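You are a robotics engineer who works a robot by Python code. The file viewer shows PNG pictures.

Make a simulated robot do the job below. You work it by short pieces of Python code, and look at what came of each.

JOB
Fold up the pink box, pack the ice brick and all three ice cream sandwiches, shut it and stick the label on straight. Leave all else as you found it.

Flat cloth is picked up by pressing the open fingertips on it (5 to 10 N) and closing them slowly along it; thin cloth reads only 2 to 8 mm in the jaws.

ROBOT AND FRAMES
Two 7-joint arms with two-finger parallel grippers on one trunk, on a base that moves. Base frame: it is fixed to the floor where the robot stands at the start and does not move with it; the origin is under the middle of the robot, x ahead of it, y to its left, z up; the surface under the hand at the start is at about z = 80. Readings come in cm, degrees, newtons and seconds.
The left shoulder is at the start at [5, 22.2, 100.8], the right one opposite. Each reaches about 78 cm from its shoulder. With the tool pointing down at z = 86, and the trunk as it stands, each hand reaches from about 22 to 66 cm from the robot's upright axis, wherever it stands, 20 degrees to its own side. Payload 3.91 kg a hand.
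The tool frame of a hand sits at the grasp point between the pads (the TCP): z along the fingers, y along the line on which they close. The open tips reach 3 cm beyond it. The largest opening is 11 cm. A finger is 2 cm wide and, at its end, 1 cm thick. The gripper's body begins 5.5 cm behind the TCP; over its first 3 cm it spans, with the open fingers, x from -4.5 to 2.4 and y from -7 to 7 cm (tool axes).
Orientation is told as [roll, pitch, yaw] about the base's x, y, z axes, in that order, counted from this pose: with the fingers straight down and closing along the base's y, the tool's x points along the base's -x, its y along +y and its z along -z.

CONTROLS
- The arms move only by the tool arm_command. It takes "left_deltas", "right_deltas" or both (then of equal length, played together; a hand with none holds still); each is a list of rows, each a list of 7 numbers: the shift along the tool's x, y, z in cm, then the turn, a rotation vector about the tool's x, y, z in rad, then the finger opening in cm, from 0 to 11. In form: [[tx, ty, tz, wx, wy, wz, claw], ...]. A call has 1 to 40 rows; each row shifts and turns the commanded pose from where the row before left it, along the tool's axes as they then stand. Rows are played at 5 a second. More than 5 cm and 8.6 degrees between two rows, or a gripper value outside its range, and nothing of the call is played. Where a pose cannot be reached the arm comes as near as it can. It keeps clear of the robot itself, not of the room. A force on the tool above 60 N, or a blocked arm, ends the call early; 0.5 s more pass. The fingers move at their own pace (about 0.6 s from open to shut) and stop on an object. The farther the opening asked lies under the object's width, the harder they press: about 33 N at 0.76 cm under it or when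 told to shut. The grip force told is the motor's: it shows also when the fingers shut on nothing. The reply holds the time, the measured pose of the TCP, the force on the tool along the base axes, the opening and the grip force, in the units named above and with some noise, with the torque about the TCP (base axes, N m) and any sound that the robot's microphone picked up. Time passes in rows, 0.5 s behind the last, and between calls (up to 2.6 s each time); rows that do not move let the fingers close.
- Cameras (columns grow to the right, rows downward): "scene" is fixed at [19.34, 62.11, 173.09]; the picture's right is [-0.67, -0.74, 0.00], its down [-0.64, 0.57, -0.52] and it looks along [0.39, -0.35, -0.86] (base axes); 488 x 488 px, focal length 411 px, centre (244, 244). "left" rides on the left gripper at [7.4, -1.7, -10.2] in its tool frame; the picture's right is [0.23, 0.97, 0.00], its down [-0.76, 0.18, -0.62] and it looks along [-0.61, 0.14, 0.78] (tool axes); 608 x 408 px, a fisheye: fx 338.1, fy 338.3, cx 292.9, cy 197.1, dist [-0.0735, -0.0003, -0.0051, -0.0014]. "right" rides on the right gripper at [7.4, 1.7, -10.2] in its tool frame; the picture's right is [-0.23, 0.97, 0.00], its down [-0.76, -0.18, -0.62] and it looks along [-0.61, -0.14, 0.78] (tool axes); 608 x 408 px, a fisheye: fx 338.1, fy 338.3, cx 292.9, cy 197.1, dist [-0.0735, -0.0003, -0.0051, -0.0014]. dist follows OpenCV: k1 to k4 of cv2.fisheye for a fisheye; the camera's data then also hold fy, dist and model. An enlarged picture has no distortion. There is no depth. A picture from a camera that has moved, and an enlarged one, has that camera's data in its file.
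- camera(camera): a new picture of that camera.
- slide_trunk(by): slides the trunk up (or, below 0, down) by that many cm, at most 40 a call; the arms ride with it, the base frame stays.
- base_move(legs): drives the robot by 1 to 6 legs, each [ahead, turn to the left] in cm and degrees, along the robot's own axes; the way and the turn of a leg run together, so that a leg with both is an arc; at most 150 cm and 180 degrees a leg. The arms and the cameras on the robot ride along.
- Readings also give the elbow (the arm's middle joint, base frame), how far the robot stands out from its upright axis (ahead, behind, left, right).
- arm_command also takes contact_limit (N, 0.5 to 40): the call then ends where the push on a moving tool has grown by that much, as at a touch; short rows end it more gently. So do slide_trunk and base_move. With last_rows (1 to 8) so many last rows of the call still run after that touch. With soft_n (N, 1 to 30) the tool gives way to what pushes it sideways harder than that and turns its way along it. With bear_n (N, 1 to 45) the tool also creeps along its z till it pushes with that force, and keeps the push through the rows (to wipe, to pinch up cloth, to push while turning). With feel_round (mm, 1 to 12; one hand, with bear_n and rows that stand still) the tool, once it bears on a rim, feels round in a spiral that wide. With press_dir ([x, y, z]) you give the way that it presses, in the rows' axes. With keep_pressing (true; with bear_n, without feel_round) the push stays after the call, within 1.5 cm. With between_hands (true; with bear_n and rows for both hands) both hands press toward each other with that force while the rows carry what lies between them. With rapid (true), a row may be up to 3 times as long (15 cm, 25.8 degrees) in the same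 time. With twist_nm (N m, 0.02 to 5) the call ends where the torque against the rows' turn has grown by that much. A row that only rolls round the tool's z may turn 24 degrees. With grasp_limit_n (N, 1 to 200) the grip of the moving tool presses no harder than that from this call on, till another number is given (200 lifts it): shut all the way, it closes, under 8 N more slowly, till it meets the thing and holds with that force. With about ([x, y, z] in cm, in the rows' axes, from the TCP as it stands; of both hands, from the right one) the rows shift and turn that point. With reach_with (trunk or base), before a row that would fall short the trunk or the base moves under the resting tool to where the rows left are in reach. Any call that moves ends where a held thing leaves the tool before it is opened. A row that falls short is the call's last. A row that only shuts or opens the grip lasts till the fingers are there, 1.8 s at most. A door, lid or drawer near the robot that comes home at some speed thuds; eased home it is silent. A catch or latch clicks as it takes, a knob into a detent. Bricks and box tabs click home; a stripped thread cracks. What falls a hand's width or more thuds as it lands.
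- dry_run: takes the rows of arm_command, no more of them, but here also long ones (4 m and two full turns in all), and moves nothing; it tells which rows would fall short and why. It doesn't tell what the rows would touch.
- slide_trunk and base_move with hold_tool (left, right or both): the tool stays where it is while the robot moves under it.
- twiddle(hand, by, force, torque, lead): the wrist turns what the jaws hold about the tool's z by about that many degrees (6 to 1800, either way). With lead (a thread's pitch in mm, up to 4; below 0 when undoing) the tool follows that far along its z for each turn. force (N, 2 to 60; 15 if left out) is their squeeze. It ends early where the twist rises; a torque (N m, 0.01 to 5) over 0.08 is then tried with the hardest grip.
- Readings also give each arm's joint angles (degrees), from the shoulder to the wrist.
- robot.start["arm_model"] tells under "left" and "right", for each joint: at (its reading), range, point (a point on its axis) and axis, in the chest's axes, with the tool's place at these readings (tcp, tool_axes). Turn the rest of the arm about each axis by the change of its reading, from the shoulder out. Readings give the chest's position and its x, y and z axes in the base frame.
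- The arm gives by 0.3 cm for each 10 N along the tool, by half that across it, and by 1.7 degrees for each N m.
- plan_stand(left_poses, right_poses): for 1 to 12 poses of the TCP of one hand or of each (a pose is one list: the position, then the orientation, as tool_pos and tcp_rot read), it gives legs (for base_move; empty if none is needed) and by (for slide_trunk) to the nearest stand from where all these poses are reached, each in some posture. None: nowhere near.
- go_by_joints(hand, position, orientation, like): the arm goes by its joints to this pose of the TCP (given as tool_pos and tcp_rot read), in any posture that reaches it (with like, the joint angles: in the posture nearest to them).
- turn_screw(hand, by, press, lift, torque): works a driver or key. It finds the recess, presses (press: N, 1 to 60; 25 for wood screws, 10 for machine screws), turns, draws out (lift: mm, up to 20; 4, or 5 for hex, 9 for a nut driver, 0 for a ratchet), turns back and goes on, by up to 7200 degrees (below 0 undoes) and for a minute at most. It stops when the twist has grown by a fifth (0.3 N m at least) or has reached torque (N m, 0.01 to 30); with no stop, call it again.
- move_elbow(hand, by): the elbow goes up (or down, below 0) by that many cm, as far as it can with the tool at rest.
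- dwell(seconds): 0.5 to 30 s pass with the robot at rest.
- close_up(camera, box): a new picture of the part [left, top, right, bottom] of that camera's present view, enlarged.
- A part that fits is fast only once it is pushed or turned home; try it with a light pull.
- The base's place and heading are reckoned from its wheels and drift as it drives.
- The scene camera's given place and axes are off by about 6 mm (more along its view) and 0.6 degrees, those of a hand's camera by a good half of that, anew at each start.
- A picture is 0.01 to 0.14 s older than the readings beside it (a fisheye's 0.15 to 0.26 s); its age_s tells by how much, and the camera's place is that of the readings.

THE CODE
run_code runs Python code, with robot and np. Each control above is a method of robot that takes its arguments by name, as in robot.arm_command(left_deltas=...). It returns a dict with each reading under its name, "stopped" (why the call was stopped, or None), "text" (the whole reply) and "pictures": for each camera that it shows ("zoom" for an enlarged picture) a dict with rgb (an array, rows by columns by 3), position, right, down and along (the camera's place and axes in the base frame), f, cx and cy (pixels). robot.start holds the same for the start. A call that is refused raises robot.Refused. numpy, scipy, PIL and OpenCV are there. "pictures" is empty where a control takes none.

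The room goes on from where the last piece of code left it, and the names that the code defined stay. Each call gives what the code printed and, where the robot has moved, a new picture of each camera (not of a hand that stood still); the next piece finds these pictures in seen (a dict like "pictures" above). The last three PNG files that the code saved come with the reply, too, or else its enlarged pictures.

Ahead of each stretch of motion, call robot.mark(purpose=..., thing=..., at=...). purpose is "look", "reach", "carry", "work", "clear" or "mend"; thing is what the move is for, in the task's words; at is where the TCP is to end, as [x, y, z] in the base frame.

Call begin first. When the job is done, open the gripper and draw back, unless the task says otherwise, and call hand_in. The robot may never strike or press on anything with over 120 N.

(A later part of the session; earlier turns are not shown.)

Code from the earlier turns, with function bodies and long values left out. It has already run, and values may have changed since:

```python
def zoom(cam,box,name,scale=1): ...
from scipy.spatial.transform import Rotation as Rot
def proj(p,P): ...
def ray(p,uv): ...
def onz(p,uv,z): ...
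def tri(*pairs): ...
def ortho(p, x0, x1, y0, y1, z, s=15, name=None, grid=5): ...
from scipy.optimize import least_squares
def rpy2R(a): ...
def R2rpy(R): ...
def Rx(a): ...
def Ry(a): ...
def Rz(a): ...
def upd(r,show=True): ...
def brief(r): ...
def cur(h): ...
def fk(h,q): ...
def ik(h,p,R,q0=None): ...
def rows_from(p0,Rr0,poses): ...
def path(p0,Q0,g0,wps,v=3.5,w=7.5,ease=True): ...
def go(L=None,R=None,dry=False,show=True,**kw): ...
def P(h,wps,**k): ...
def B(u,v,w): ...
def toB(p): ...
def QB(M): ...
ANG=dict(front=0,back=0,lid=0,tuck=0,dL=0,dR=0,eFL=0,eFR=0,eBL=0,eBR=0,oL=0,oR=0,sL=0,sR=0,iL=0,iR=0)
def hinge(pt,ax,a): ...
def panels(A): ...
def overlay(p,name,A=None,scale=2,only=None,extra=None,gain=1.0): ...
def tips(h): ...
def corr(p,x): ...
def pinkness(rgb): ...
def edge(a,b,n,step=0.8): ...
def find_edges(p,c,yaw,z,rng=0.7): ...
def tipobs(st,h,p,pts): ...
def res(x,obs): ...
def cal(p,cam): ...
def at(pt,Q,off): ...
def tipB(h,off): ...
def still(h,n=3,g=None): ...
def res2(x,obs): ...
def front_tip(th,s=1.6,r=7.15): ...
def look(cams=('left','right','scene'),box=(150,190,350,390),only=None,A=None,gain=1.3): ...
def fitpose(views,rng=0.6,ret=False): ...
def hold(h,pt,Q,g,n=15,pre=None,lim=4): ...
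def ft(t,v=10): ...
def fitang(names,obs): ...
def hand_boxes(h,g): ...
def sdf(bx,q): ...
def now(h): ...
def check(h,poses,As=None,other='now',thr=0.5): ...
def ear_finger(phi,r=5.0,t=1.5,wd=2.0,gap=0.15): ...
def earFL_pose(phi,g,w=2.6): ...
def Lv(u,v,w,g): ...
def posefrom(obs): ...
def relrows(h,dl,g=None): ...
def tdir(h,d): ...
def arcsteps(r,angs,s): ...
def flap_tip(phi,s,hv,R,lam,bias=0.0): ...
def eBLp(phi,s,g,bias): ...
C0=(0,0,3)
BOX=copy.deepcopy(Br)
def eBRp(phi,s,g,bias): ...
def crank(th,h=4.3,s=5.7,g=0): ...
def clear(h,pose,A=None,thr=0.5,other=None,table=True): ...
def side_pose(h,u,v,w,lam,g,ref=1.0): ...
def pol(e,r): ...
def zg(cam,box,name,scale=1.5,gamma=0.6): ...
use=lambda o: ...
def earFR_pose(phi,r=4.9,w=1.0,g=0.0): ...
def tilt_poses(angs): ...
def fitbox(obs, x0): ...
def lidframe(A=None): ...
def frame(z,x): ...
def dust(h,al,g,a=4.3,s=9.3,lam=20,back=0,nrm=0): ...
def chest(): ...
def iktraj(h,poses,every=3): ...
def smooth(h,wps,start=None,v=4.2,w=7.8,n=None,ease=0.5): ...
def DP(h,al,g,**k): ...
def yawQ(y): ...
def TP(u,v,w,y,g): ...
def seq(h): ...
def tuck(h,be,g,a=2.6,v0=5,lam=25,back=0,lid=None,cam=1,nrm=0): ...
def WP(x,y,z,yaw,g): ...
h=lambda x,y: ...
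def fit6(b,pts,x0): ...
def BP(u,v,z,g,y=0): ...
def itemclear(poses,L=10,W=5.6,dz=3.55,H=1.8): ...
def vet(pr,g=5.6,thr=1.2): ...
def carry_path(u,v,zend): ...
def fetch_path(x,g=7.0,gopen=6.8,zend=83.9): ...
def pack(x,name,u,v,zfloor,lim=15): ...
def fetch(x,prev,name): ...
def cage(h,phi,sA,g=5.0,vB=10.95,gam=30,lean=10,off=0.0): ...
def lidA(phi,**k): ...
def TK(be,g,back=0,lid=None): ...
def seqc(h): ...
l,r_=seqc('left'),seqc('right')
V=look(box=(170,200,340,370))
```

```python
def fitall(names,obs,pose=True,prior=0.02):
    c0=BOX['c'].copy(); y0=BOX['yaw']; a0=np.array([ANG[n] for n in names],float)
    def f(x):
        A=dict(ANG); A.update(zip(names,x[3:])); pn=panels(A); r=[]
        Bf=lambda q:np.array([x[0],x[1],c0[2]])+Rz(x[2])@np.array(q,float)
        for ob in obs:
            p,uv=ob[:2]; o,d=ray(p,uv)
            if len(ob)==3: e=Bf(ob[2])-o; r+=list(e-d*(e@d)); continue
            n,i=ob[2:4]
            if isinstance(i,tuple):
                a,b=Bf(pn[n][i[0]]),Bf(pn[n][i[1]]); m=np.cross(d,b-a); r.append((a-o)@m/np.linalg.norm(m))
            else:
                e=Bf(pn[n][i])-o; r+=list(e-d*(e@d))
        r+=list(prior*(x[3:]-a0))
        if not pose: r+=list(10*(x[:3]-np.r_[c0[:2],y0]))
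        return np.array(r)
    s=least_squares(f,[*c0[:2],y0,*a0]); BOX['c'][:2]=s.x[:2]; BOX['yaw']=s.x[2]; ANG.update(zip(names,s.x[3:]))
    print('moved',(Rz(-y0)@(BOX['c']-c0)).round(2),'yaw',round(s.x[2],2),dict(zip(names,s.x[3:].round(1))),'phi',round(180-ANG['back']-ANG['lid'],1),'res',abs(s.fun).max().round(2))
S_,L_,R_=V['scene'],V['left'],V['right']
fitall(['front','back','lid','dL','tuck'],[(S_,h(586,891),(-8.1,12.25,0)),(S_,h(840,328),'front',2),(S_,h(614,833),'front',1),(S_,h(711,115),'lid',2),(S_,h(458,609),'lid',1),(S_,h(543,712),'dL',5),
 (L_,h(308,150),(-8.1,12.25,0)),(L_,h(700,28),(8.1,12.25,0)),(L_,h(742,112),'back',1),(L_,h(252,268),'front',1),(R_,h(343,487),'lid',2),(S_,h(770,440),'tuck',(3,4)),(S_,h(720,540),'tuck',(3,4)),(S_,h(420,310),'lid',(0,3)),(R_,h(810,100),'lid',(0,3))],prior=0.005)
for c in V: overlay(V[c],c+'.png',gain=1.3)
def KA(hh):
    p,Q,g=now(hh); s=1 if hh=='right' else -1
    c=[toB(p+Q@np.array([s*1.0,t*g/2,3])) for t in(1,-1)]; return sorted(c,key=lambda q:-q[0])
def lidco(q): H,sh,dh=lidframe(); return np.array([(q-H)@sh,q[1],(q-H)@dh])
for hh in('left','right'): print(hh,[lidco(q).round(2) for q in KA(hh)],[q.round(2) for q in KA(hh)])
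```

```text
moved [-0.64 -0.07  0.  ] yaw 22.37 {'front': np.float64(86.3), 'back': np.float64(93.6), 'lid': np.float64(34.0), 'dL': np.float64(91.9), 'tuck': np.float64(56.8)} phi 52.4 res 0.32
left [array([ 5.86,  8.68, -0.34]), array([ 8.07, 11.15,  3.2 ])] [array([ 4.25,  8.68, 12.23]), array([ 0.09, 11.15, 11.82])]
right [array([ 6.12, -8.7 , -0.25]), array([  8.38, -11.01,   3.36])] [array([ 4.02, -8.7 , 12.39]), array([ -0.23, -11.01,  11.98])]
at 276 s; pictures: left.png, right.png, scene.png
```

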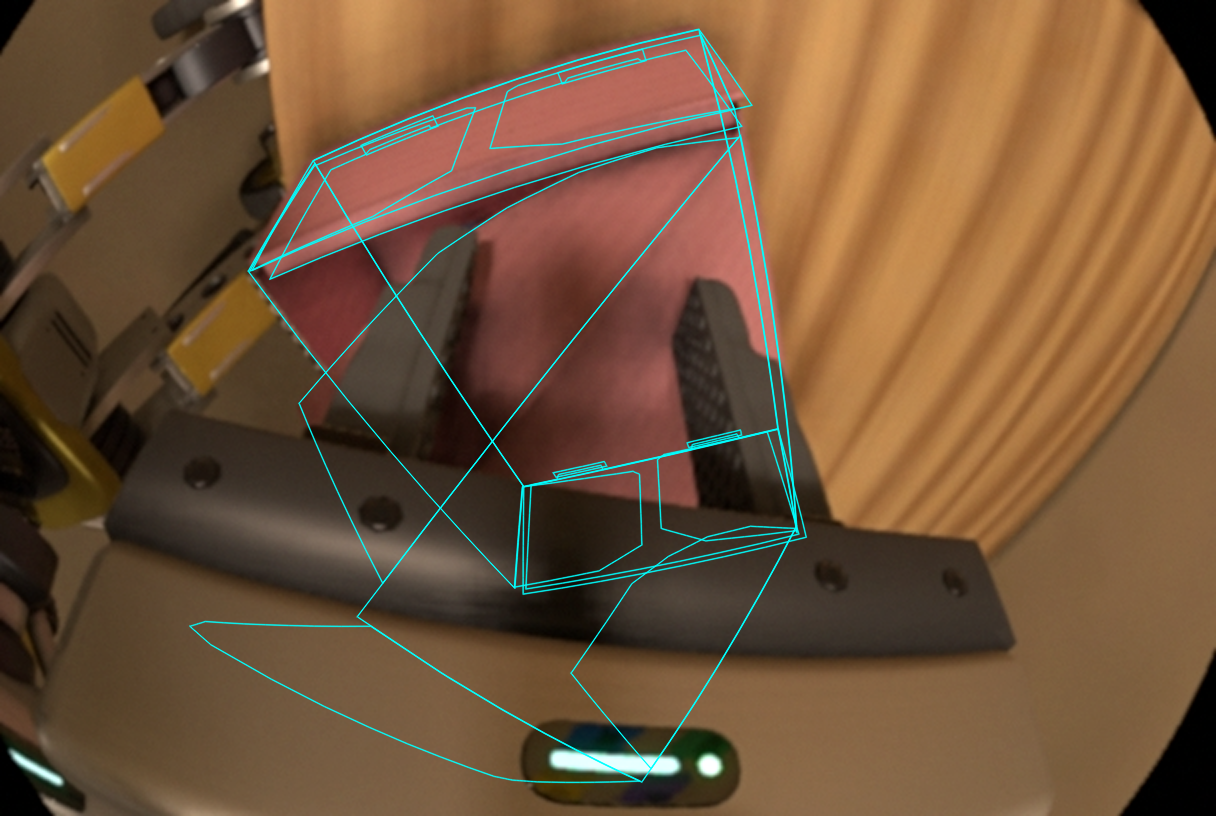

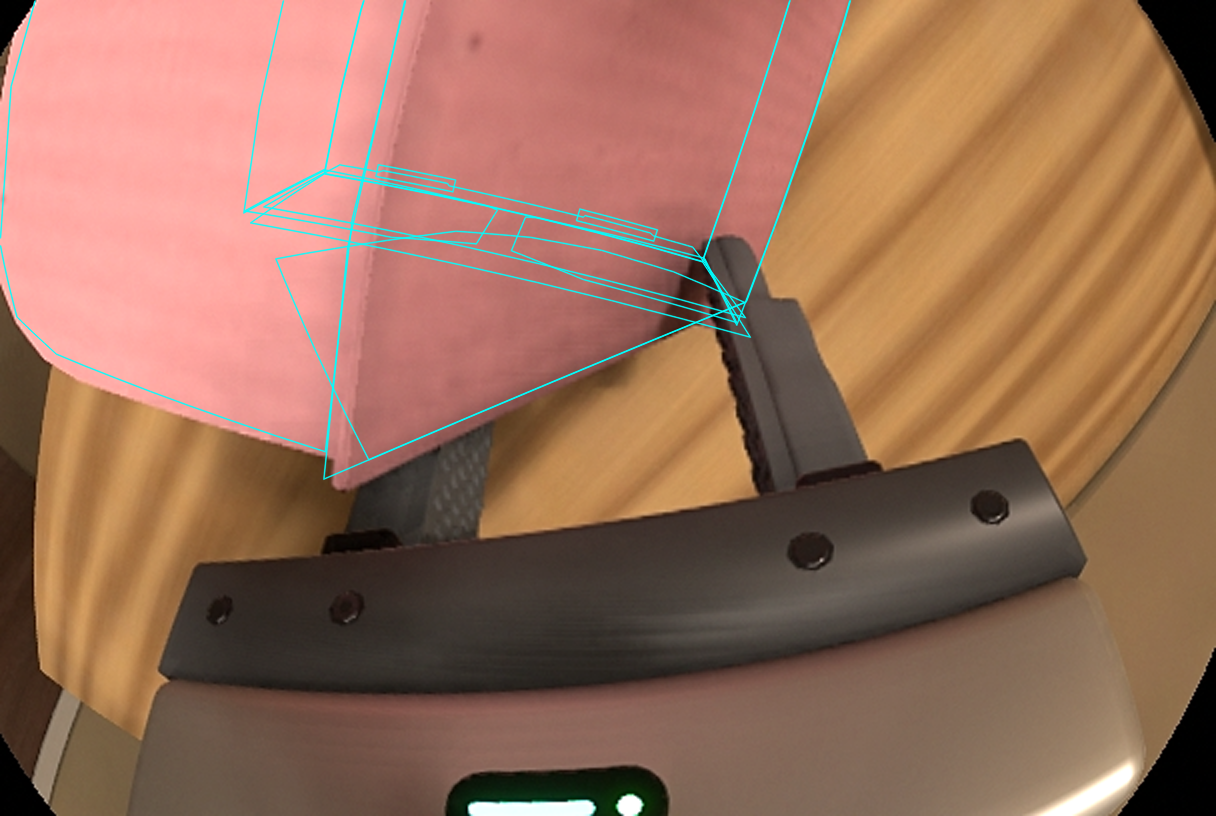

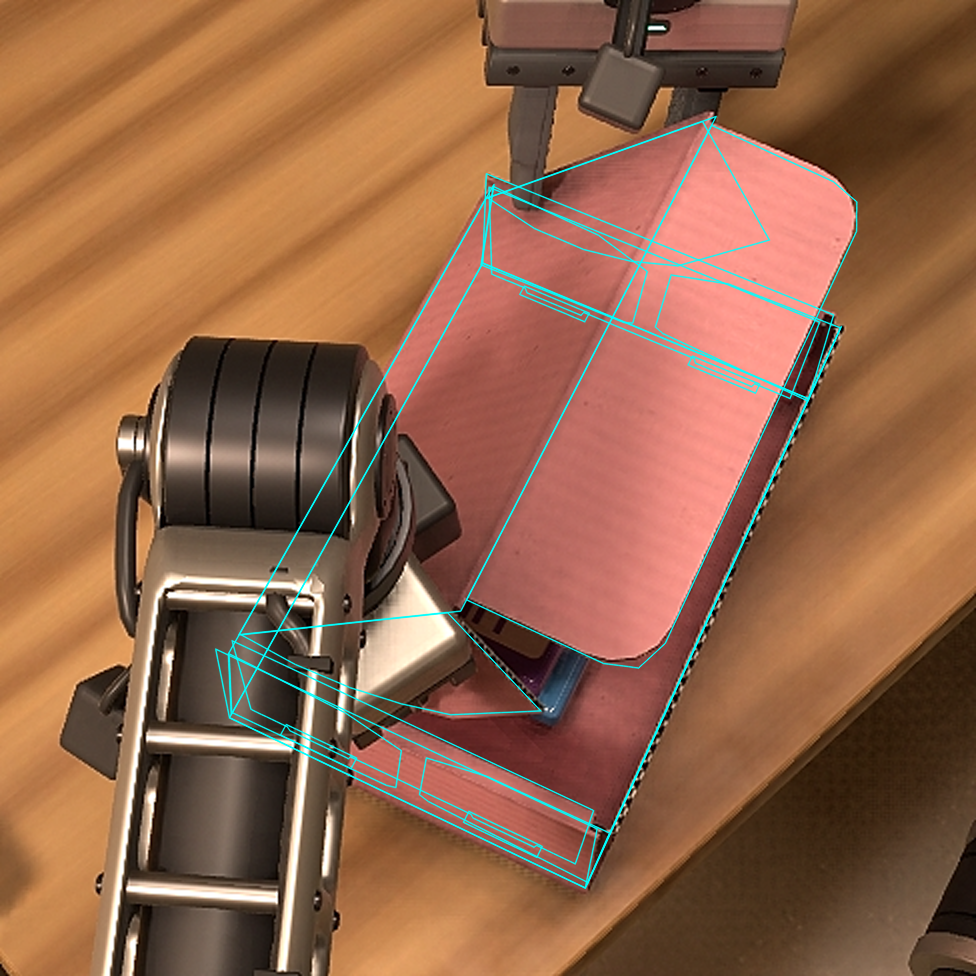

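```python
def cageA(h,phi,sA,g,vA=8.7,off=0.15):
    return cage(h,phi,sA,g=g,vB=vA+g*np.sin(np.radians(30))*np.cos(np.radians(10)),off=off)
st=((50.5,5.9,5.3),(47.5,5.8,6.2),(44,5.65,7.2),(40.5,5.5,8.2),(37,5.4,9.0),(34,5.3,9.3),(32,5.25,9.3))
l=[cageA('left',*x) for x in st]; r_=[cageA('right',*x) for x in st]
print(np.round(rows_from(*cur('left'),l),2))
for i,x in enumerate(st):
    A=lidA(x[0],dL=89,dR=89); print(x,[y for y in clear('left',l[i],A,0.8,r_[i])+clear('right',r_[i],A,0.8) if not y.startswith('tip+/lid')])
robot.mark(purpose='work',thing='pink box lid',at=[float(t) for t in r_[-1][0]])
r=go(L=l,R=r_)
ANG.update(lid=180-32-ANG['back'],dL=89,dR=89); V=look(box=(170,200,340,370))
```

```text
[[-0.12 -0.46  0.12 -0.   -0.   -0.02  5.3 ]
 [-0.05 -0.63  0.26  0.    0.    0.    6.2 ]
 [-0.03 -0.67  0.33  0.    0.    0.    7.2 ]
 [-0.01 -0.64  0.34  0.    0.    0.    8.2 ]
 [-0.03 -0.55  0.31  0.    0.    0.    9.  ]
 [-0.01 -0.26  0.27  0.    0.    0.    9.3 ]
 [-0.01 -0.07  0.17  0.    0.    0.    9.3 ]]
(50.5, 5.9, 5.3) ['tip-/dL 0.15', 'fing-/dL 0.54', 'tip-/dR 0.19', 'fing-/dR 0.55']
(47.5, 5.8, 6.2) ['tip-/dL 0.55', 'tip-/dR 0.59']
(44, 5.65, 7.2) []
(40.5, 5.5, 8.2) []
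(37, 5.4, 9.0) []
(34, 5.3, 9.3) []
(32, 5.25, 9.3) []
t: 278.1 | left_tool_pos: [42.91, 42.06, 92.95] | left_tcp_rot: [5.1, -9.0, -97.9] | left_force: [2.1, 0.7, 3.1] | left_moment: [-0.06, -0.06, 0.02] | left_gripper_width: 9.33 | left_grasp_force: 1.4 | right_tool_pos: [52.49, 19.13, 92.92] | right_tcp_rot: [5.1, 8.5, -37.3] | right_force: [0.9, 1.0, 0.2] | right_moment: [0.08, -0.03, -0.07] | right_gripper_width: 9.34 | right_grasp_force: 0.9 | left joints allow a turn about the tool's z of: [120.0, -220.0] | right joints allow a turn about the tool's z of: [260.0, -100.0]
at 278 s; pictures: scene, right, left, left.png, right.png, scene.png
```

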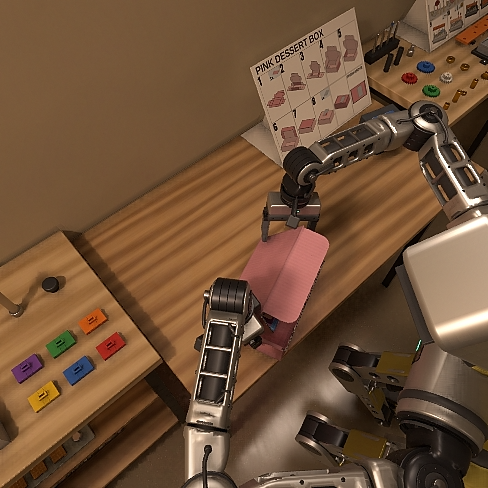

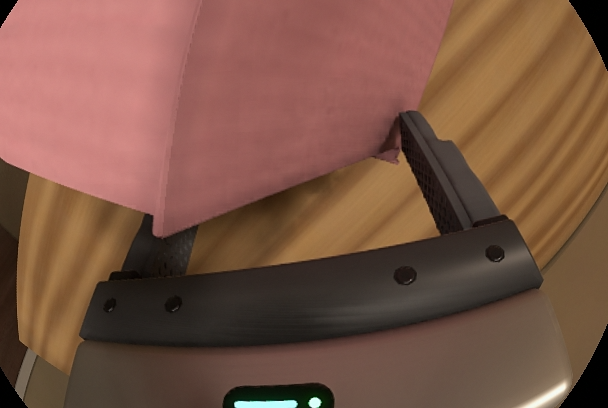

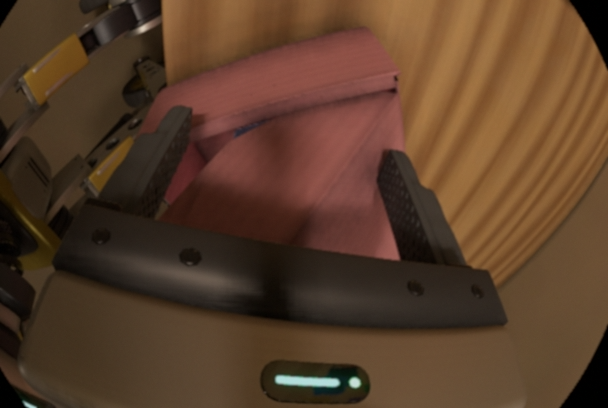

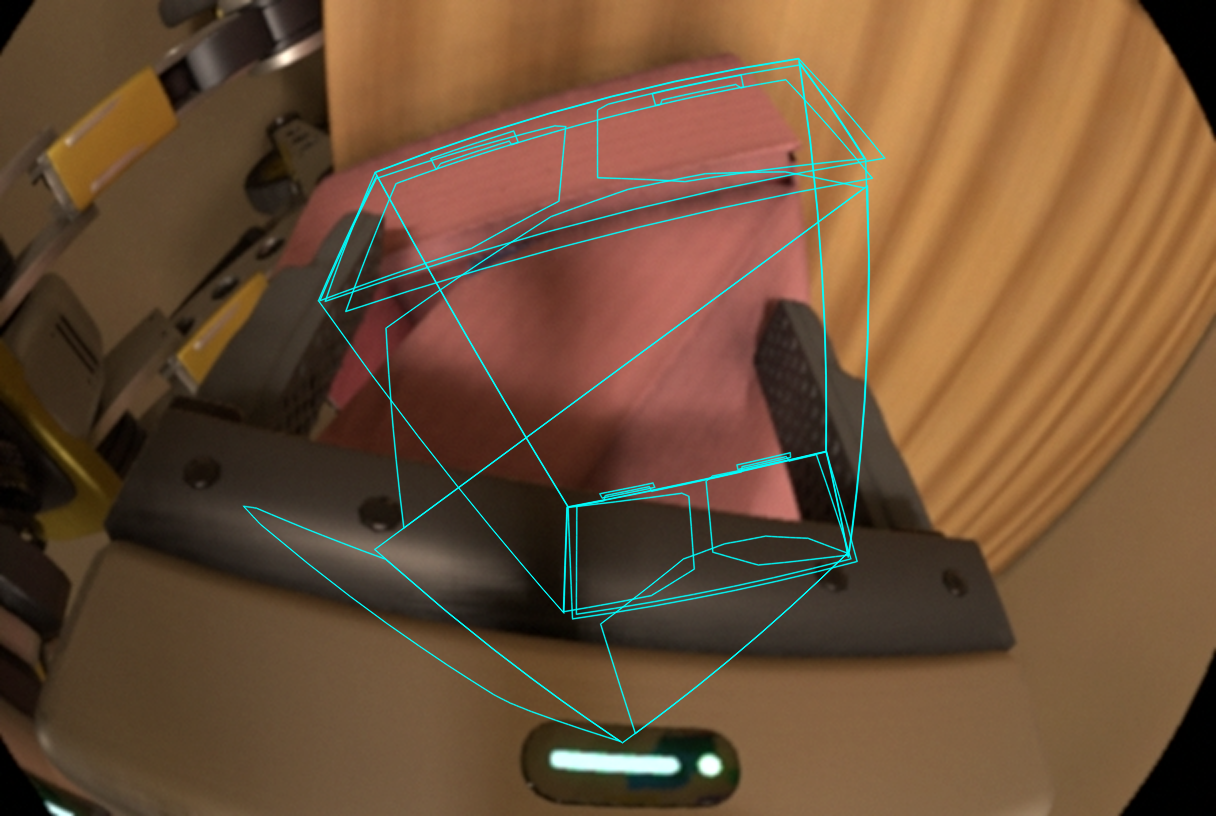

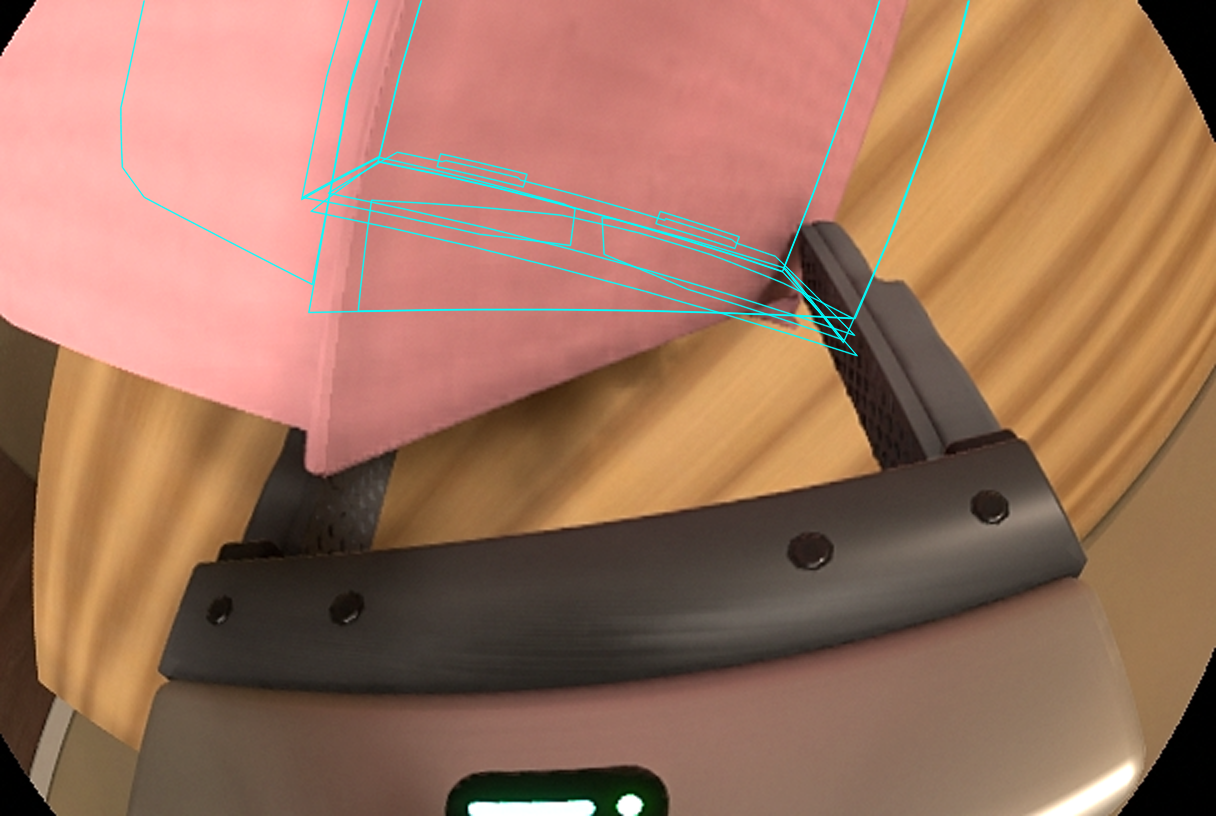

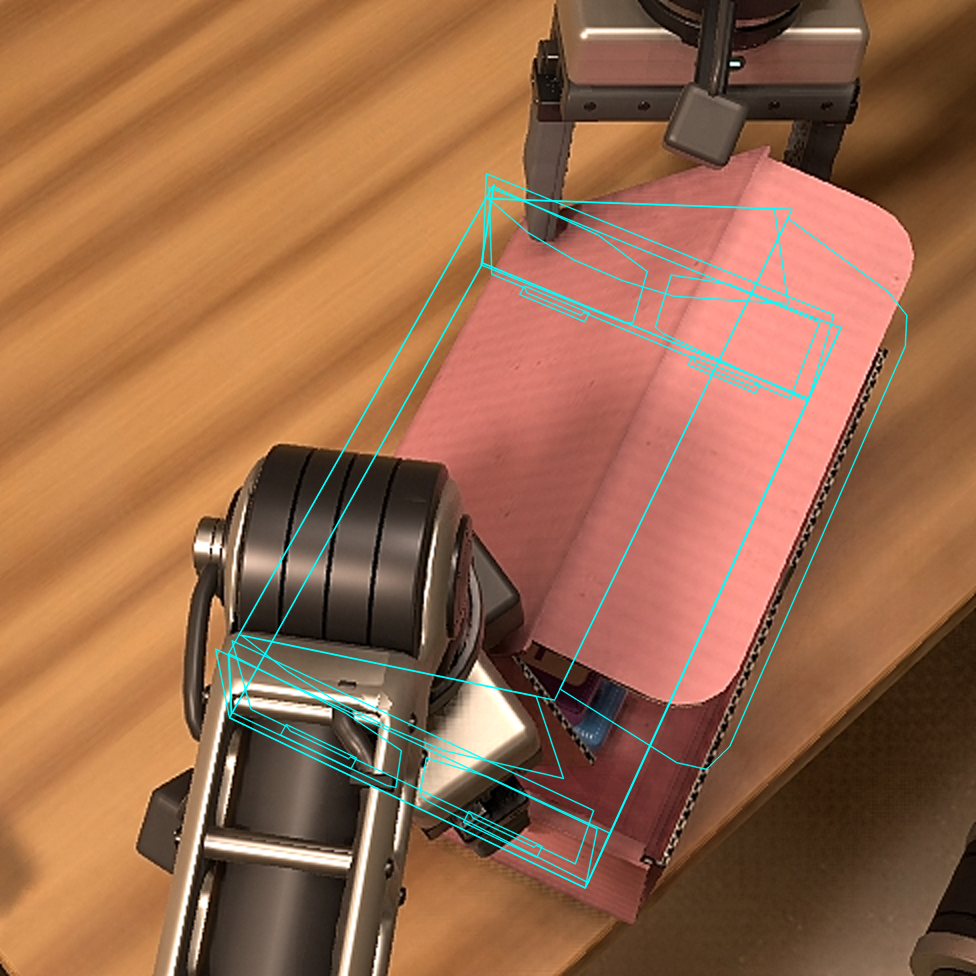

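```python
S_,L_,R_=V['scene'],V['left'],V['right']
ANG.update(lid=36,back=93.6)
fitall(['front','back','lid','dL','tuck'],[(S_,h(636,922),(-8.1,12.25,0)),(S_,h(885,351),'front',2),(S_,h(664,864),'front',1),(S_,h(767,149),'lid',2),(S_,h(516,654),'lid',1),(S_,h(594,762),'dL',5),
 (L_,h(322,178),(-8.1,12.25,0)),(L_,h(735,53),(8.1,12.25,0)),(L_,h(800,162),'back',1),(R_,h(315,472),'lid',2),(S_,h(832,470),'tuck',(3,4)),(S_,h(775,590),'tuck',(3,4)),(S_,h(450,350),'lid',(0,3)),(R_,h(868,110),'lid',(0,3))],prior=0.005)
for c in V: overlay(V[c],c+'.png',gain=1.3)
for hh in('left','right'): print(hh,[lidco(q).round(2) for q in KA(hh)],[q.round(2) for q in KA(hh)])
print(BOX,B(-8.1,12.25,0),onz(S_,h(700,850),80),onz(S_,h(900,668),80))
```

```text
moved [-2.17  0.33  0.  ] yaw 22.69 {'front': np.float64(86.5), 'back': np.float64(92.2), 'lid': np.float64(37.5), 'dL': np.float64(88.1), 'tuck': np.float64(52.9)} phi 50.3 res 0.24
left [array([ 3.89,  8.41, -0.23]), array([ 8.39, 13.02,  6.48])] [array([ 5.42,  8.41, 10.53]), array([-2.62, 13.02,  9.72])]
right [array([ 3.83, -9.11, -0.24]), array([  8.36, -13.64,   6.51])] [array([ 5.46, -9.11, 10.49]), array([ -2.62, -13.64,   9.67])]
{'c': array([45.81, 30.15, 80.03]), 'yaw': np.float64(22.688446434328114)} [33.61 38.33 80.03] [34.03 34.33 80.  ] [33.95 22.64 80.  ]
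at 278 s; pictures: left.png, right.png, scene.png
```

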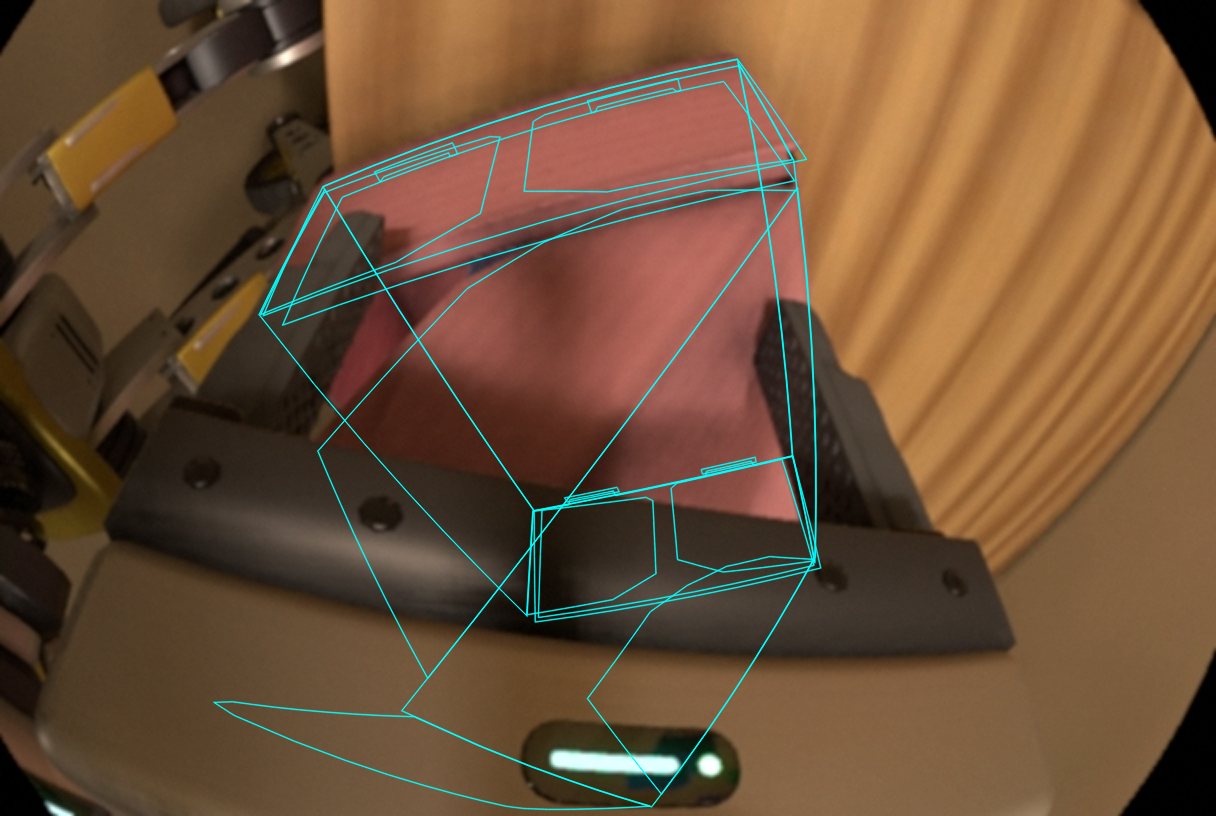

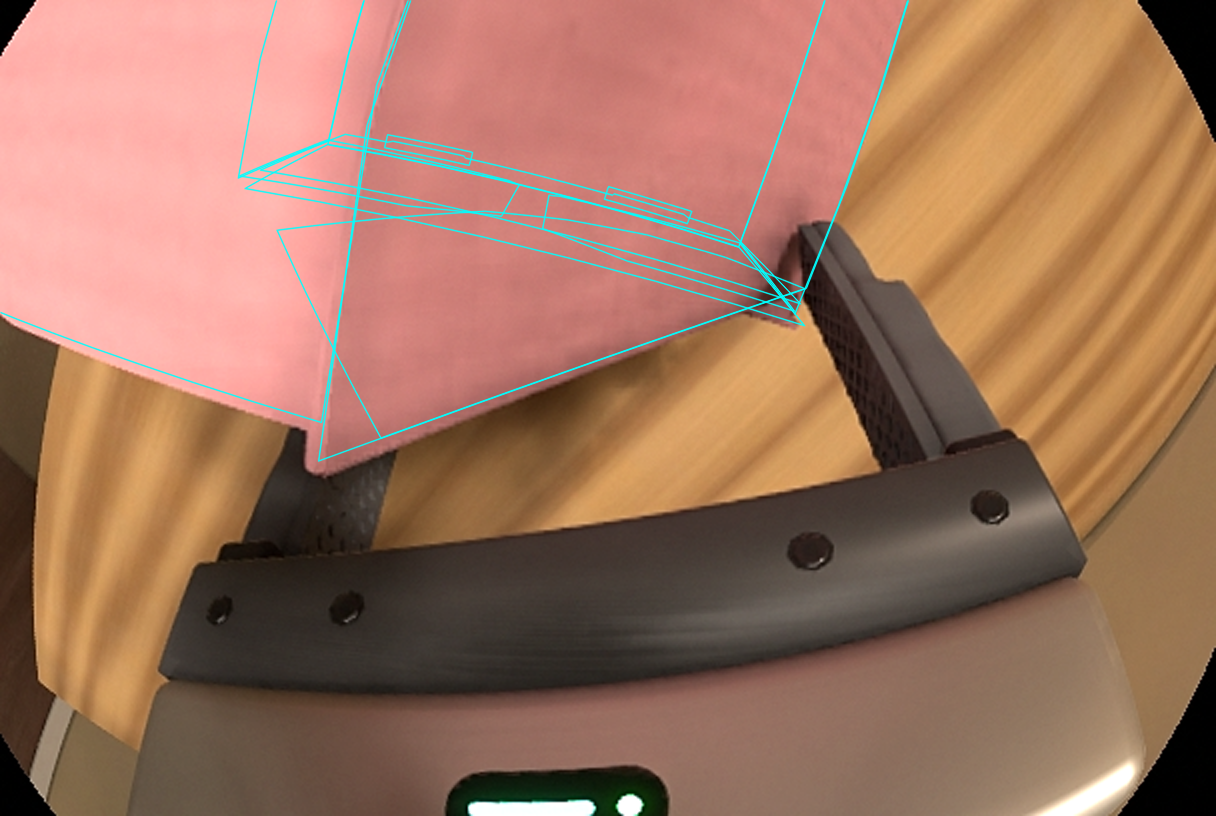

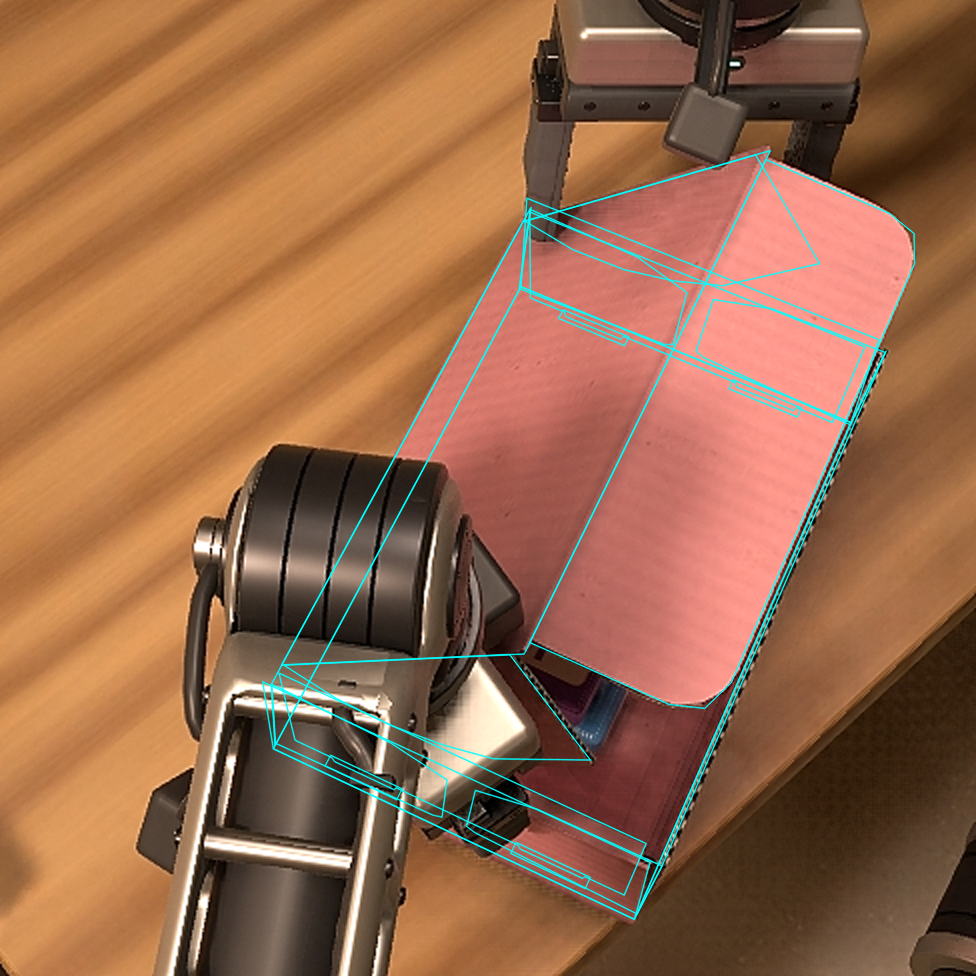

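```python
print(clear('left',now('left'),None,1.0),clear('right',now('right'),None,1.0))
ANG['tuck']=55
def crease(phi,back=None):
    A=lidA(phi) if back is None else dict(ANG,back=back,lid=180-phi-back); H,sh,dh=lidframe(A); return H+15.3*sh
VR=-1.5
def ridge(phi,dz=0.0,du=0): C=crease(phi); return TP(C[0]+du,VR,C[2]+0.15+dz,0,0)
p,Q,g=now('right'); up=Q@np.array([0,0,-1.])
Qm=Q@Rot.from_rotvec(Rot.from_matrix(Q.T@yawQ(0)).as_rotvec()*0.45).as_matrix()
pr=smooth('right',[(p+up*3,Q,9.0),(at((2.5,-12.5,18.5),Qm,C0),Qm,5),TP(-1.0,-6,21.7,-8,0.8),ridge(50.3,1.2),ridge(50.3,0.4)])
bad=[(i,clear('right',a_,None,0.7,now('left'))) for i,a_ in enumerate(pr)]; bad=[x for x in bad if x[1]]; print(len(pr),bad)
phs=[49,46.5,43.5,40.5,37.5,34.5,32,30.5]
p2=[ridge(x) for x in phs]
l0=now('left'); l1=cageA('left',31,5.2,9.3,vA=8.6,off=0.1)
l2=[(l0[0]+(l1[0]-l0[0])*t,l1[1] if t>0.5 else l0[1],9.3) for t in(0,0,0.1,0.25,0.45,0.65,0.85,1)]
for ph,a_,b_ in zip(phs,l2,p2): print(ph,clear('left',a_,lidA(ph),0.6,b_),clear('right',b_,lidA(ph),0.6))
d=go(R=pr+p2,dry=True)
```

```text
['tip+/lid 0.26', 'body/lid 0.95', 'bump/lid -0.47', 'bump/tuck -0.34', 'body/dL 0.96', 'bump/dL 0.13'] ['tip+/lid 0.29', 'tip+/dR 0.88']
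10 [(9, ['tip+/lid 0.54', 'tip-/lid 0.54', 'tip+/tuck 0.54', 'tip-/tuck 0.54'])]
49 ['tip+/lid 0.35', 'bump/lid -0.24', 'bump/tuck -0.16', 'bump/dL 0.35'] ['tip+/lid 0.15', 'tip-/lid 0.15', 'tip+/tuck 0.15', 'tip-/tuck 0.15']
46.5 ['tip+/lid 0.51', 'bump/lid 0.23', 'bump/tuck 0.28'] ['tip+/lid 0.15', 'tip-/lid 0.15', 'tip+/tuck 0.15', 'tip-/tuck 0.15']
43.5 ['tip+/lid 0.54'] ['tip+/lid 0.15', 'tip-/lid 0.15', 'tip+/tuck 0.15', 'tip-/tuck 0.15']
40.5 ['tip+/lid 0.54'] ['tip+/lid 0.15', 'tip-/lid 0.15', 'tip+/tuck 0.15', 'tip-/tuck 0.15']
37.5 ['tip+/lid 0.48'] ['tip+/lid 0.15', 'tip-/lid 0.15', 'tip+/tuck 0.15', 'tip-/tuck 0.15']
34.5 ['tip+/lid 0.45'] ['tip+/lid 0.15', 'tip-/lid 0.15', 'tip+/tuck 0.15', 'tip-/tuck 0.15']
32 ['tip+/lid 0.41'] ['tip+/lid 0.15', 'tip-/lid 0.15', 'tip+/tuck 0.15', 'tip-/tuck 0.15']
30.5 ['tip+/lid 0.33'] ['tip+/lid 0.15', 'tip-/lid 0.15', 'tip+/tuck 0.15', 'tip-/tuck 0.15']
dry: every row is in reach
at 278 s; pictures: scene
```

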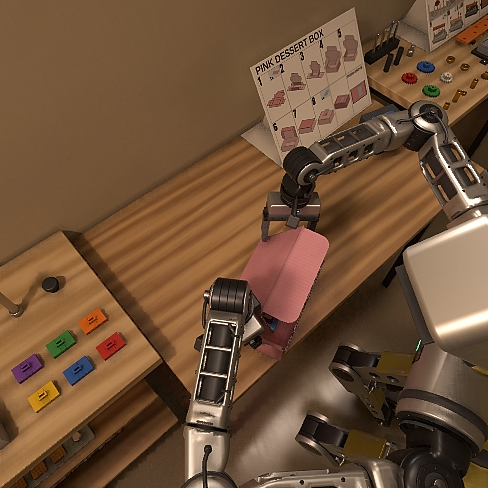

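```python
robot.mark(purpose='reach',thing='pink box lid',at=[float(t) for t in ridge(50.3)[0]])
r=go(R=pr)
pR=cal(robot.camera(camera='right')['pictures']['right'],'right'); overlay(pR,'right0.png',gain=1.3)
if not r['stopped']:
    robot.mark(purpose='work',thing='pink box lid',at=[float(t) for t in p2[-1][0]])
    r=go(L=l2,R=p2)
    ANG.update(lid=180-30.5-ANG['back']); V=look(box=(180,215,345,380))
```

```text
t: 280.5 | left_tool_pos: [42.9, 42.02, 92.97] | left_tcp_rot: [5.0, -9.0, -97.9] | left_force: [1.2, 1.2, 0.1] | left_moment: [-0.08, 0.08, 0.06] | left_gripper_width: 9.3 | left_grasp_force: 0.1 | right_tool_pos: [44.54, 27.87, 102.79] | right_tcp_rot: [0.1, 0.1, 22.8] | right_force: [-0.4, 0.1, 0.0] | right_moment: [0.0, 0.01, 0.0] | right_gripper_width: 0.0 | right_grasp_force: 25.9 | right joints allow a turn about the tool's z of: [320.0, -70.0]
t: 282.7 | left_tool_pos: [40.89, 41.37, 92.69] | left_tcp_rot: [5.0, -8.3, -98.1] | left_force: [-0.8, -0.2, -0.2] | left_moment: [-0.01, 0.0, -0.01] | left_gripper_width: 9.3 | left_grasp_force: 0.0 | right_tool_pos: [41.18, 26.77, 98.51] | right_tcp_rot: [0.2, 0.0, 22.7] | right_force: [-0.8, -0.6, 2.7] | right_moment: [-0.05, 0.04, -0.01] | right_gripper_width: 0.0 | right_grasp_force: 25.9 | left joints allow a turn about the tool's z of: [130.0, -220.0] | right joints allow a turn about the tool's z of: [310.0, -70.0]
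at 283 s; pictures: scene, right, left, left.png, right.png, scene.png
```

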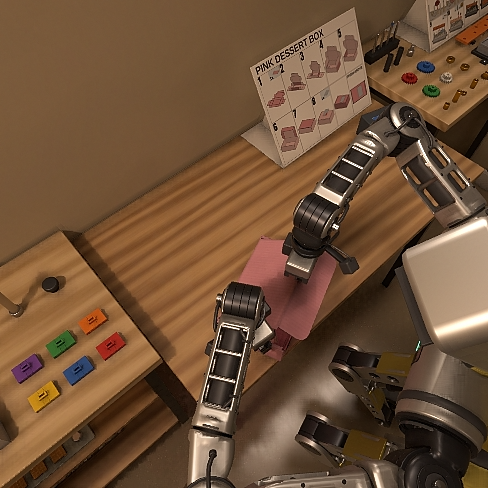

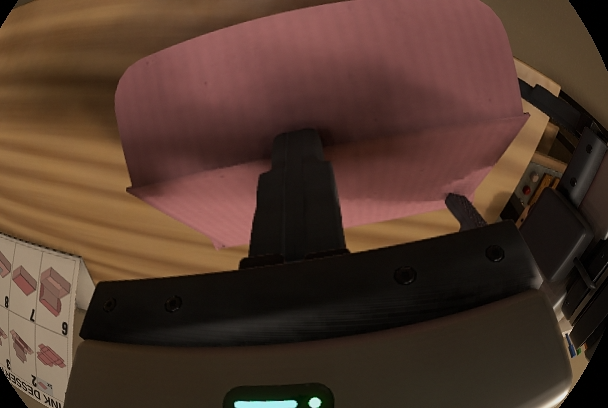

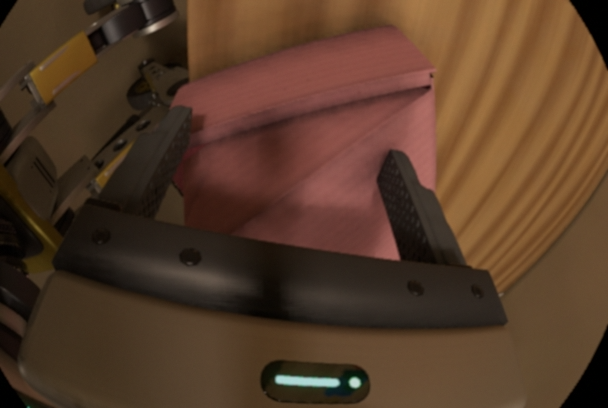

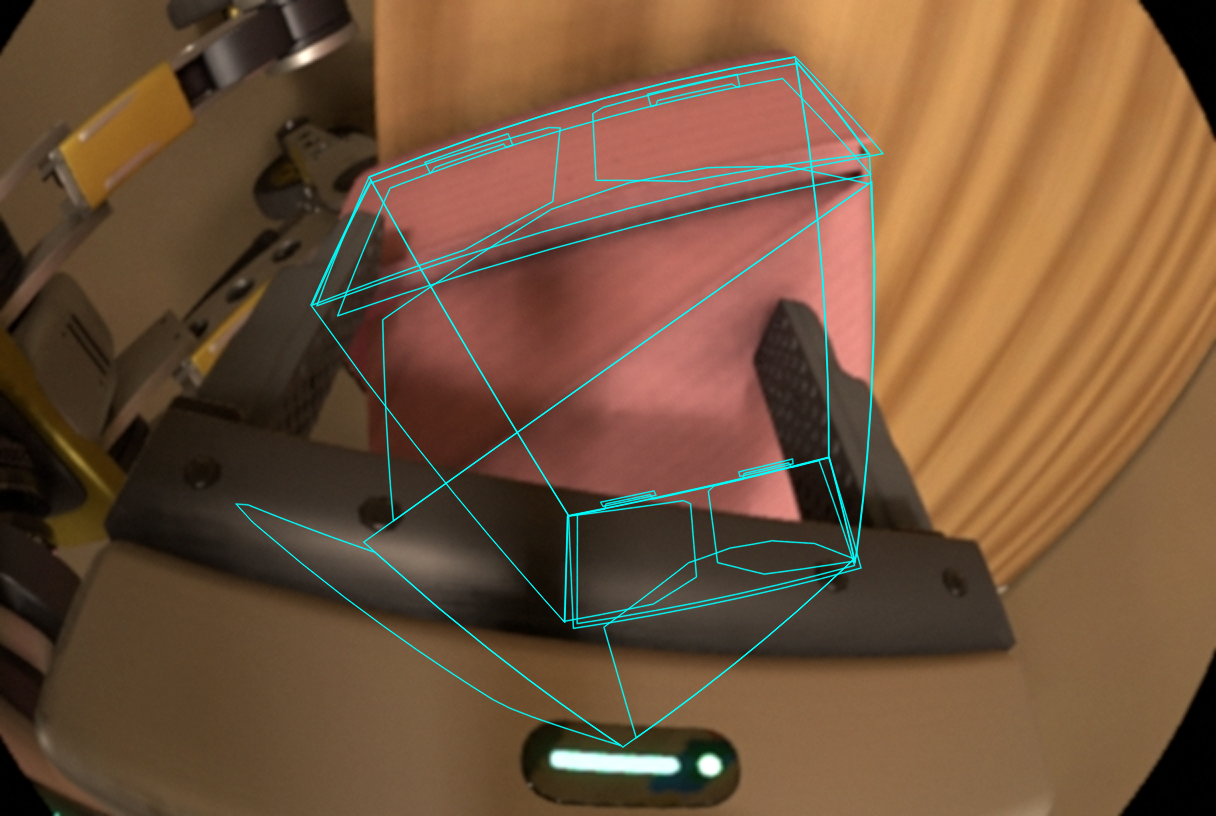

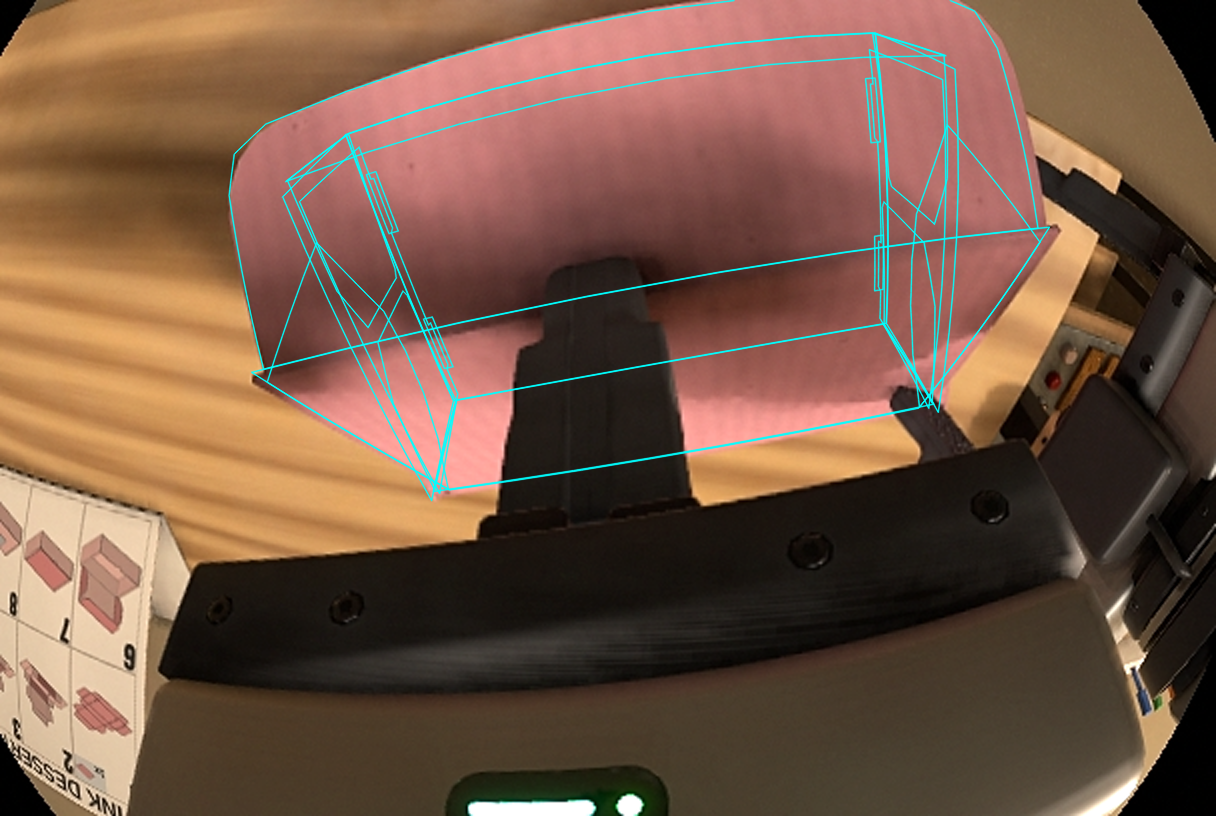

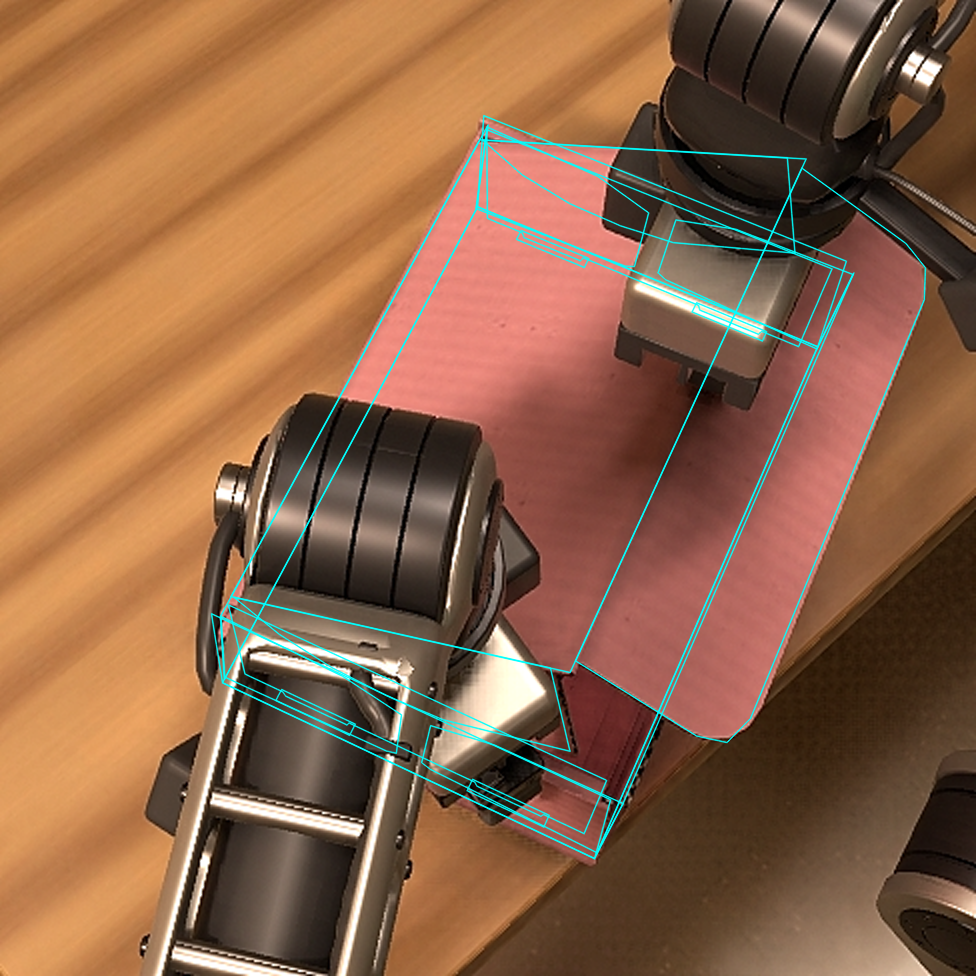

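```python
def tk(phi,be,a=4.7,gap=0.0):
    C=crease(phi); e=np.radians(phi-be); t=np.array([-np.cos(e),0,np.sin(e)]); n=np.array([np.sin(e),0,np.cos(e)])
    K=C+a*t+(0.15+gap)*n; return TP(K[0]-1.0,VR,K[2],0,0)
p2=[ridge(30.5,0.25,-0.6),tk(31,56,2.2,0.9),tk(31,56,3.9,0.6),tk(31,57,4.8,0.2)]+[tk(31,b_,a_) for b_,a_ in((63,4.9),(70,4.9),(77,4.85),(84,4.8),(91,4.75),(97,4.7),(102,4.7),(105,4.7))]
l0=now('left'); l2=[(l0[0]-np.array([0,0,dz]),l0[1],9.3) for dz in(0.2,0.3)]
for b_,x in zip((56,56,56,56,63,70,77,84,91,97,102,105),p2): print(b_,toB(x[0]).round(1),[y for y in clear('right',x,lidA(31,tuck=b_),0.8,l2[-1]) if not y.startswith('tip')],[y for y in clear('left',l2[-1],lidA(31,tuck=b_),0.8) if not y.startswith('tip+/lid')])
robot.mark(purpose='work',thing='pink box tuck flap',at=[float(t) for t in p2[-1][0]])
r=go(L=l2,R=p2)
ANG.update(lid=180-31-ANG['back'],tuck=105); V=look(box=(180,215,345,380))
```

```text
56 [-6.1 -1.5 18.6] [] []
56 [-8.8 -1.5 18.3] [] []
56 [-10.2  -1.5  17.3] [] []
56 [-10.9  -1.5  16.5] [] []
63 [-10.6  -1.5  15.8] [] []
70 [-10.3  -1.5  15.3] [] []
77 [-9.9 -1.5 14.9] [] []
84 [-9.4 -1.5 14.5] [] []
91 [-8.9 -1.5 14.2] [] []
97 [-8.4 -1.5 14. ] [] []
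102 [-8.1 -1.5 13.9] [] []
105 [-7.8 -1.5 13.8] ['fing+/tuck 0.78', 'fing-/tuck 0.78'] []
t: 285.5 | left_tool_pos: [40.88, 41.39, 92.48] | left_tcp_rot: [5.3, -8.3, -97.8] | left_force: [0.7, 0.5, 1.9] | left_moment: [-0.02, -0.14, 0.07] | left_gripper_width: 9.36 | left_grasp_force: 0.9 | right_tool_pos: [39.1, 25.7, 93.84] | right_tcp_rot: [-0.3, 0.2, 22.8] | right_force: [-2.1, -1.2, 0.8] | right_moment: [-0.01, 0.06, 0.0] | right_gripper_width: 0.0 | right_grasp_force: 25.4 | left joints allow a turn about the tool's z of: [130.0, -220.0] | right joints allow a turn about the tool's z of: [310.0, -80.0]
at 286 s; pictures: scene, right, left.png, right.png, scene.png
```

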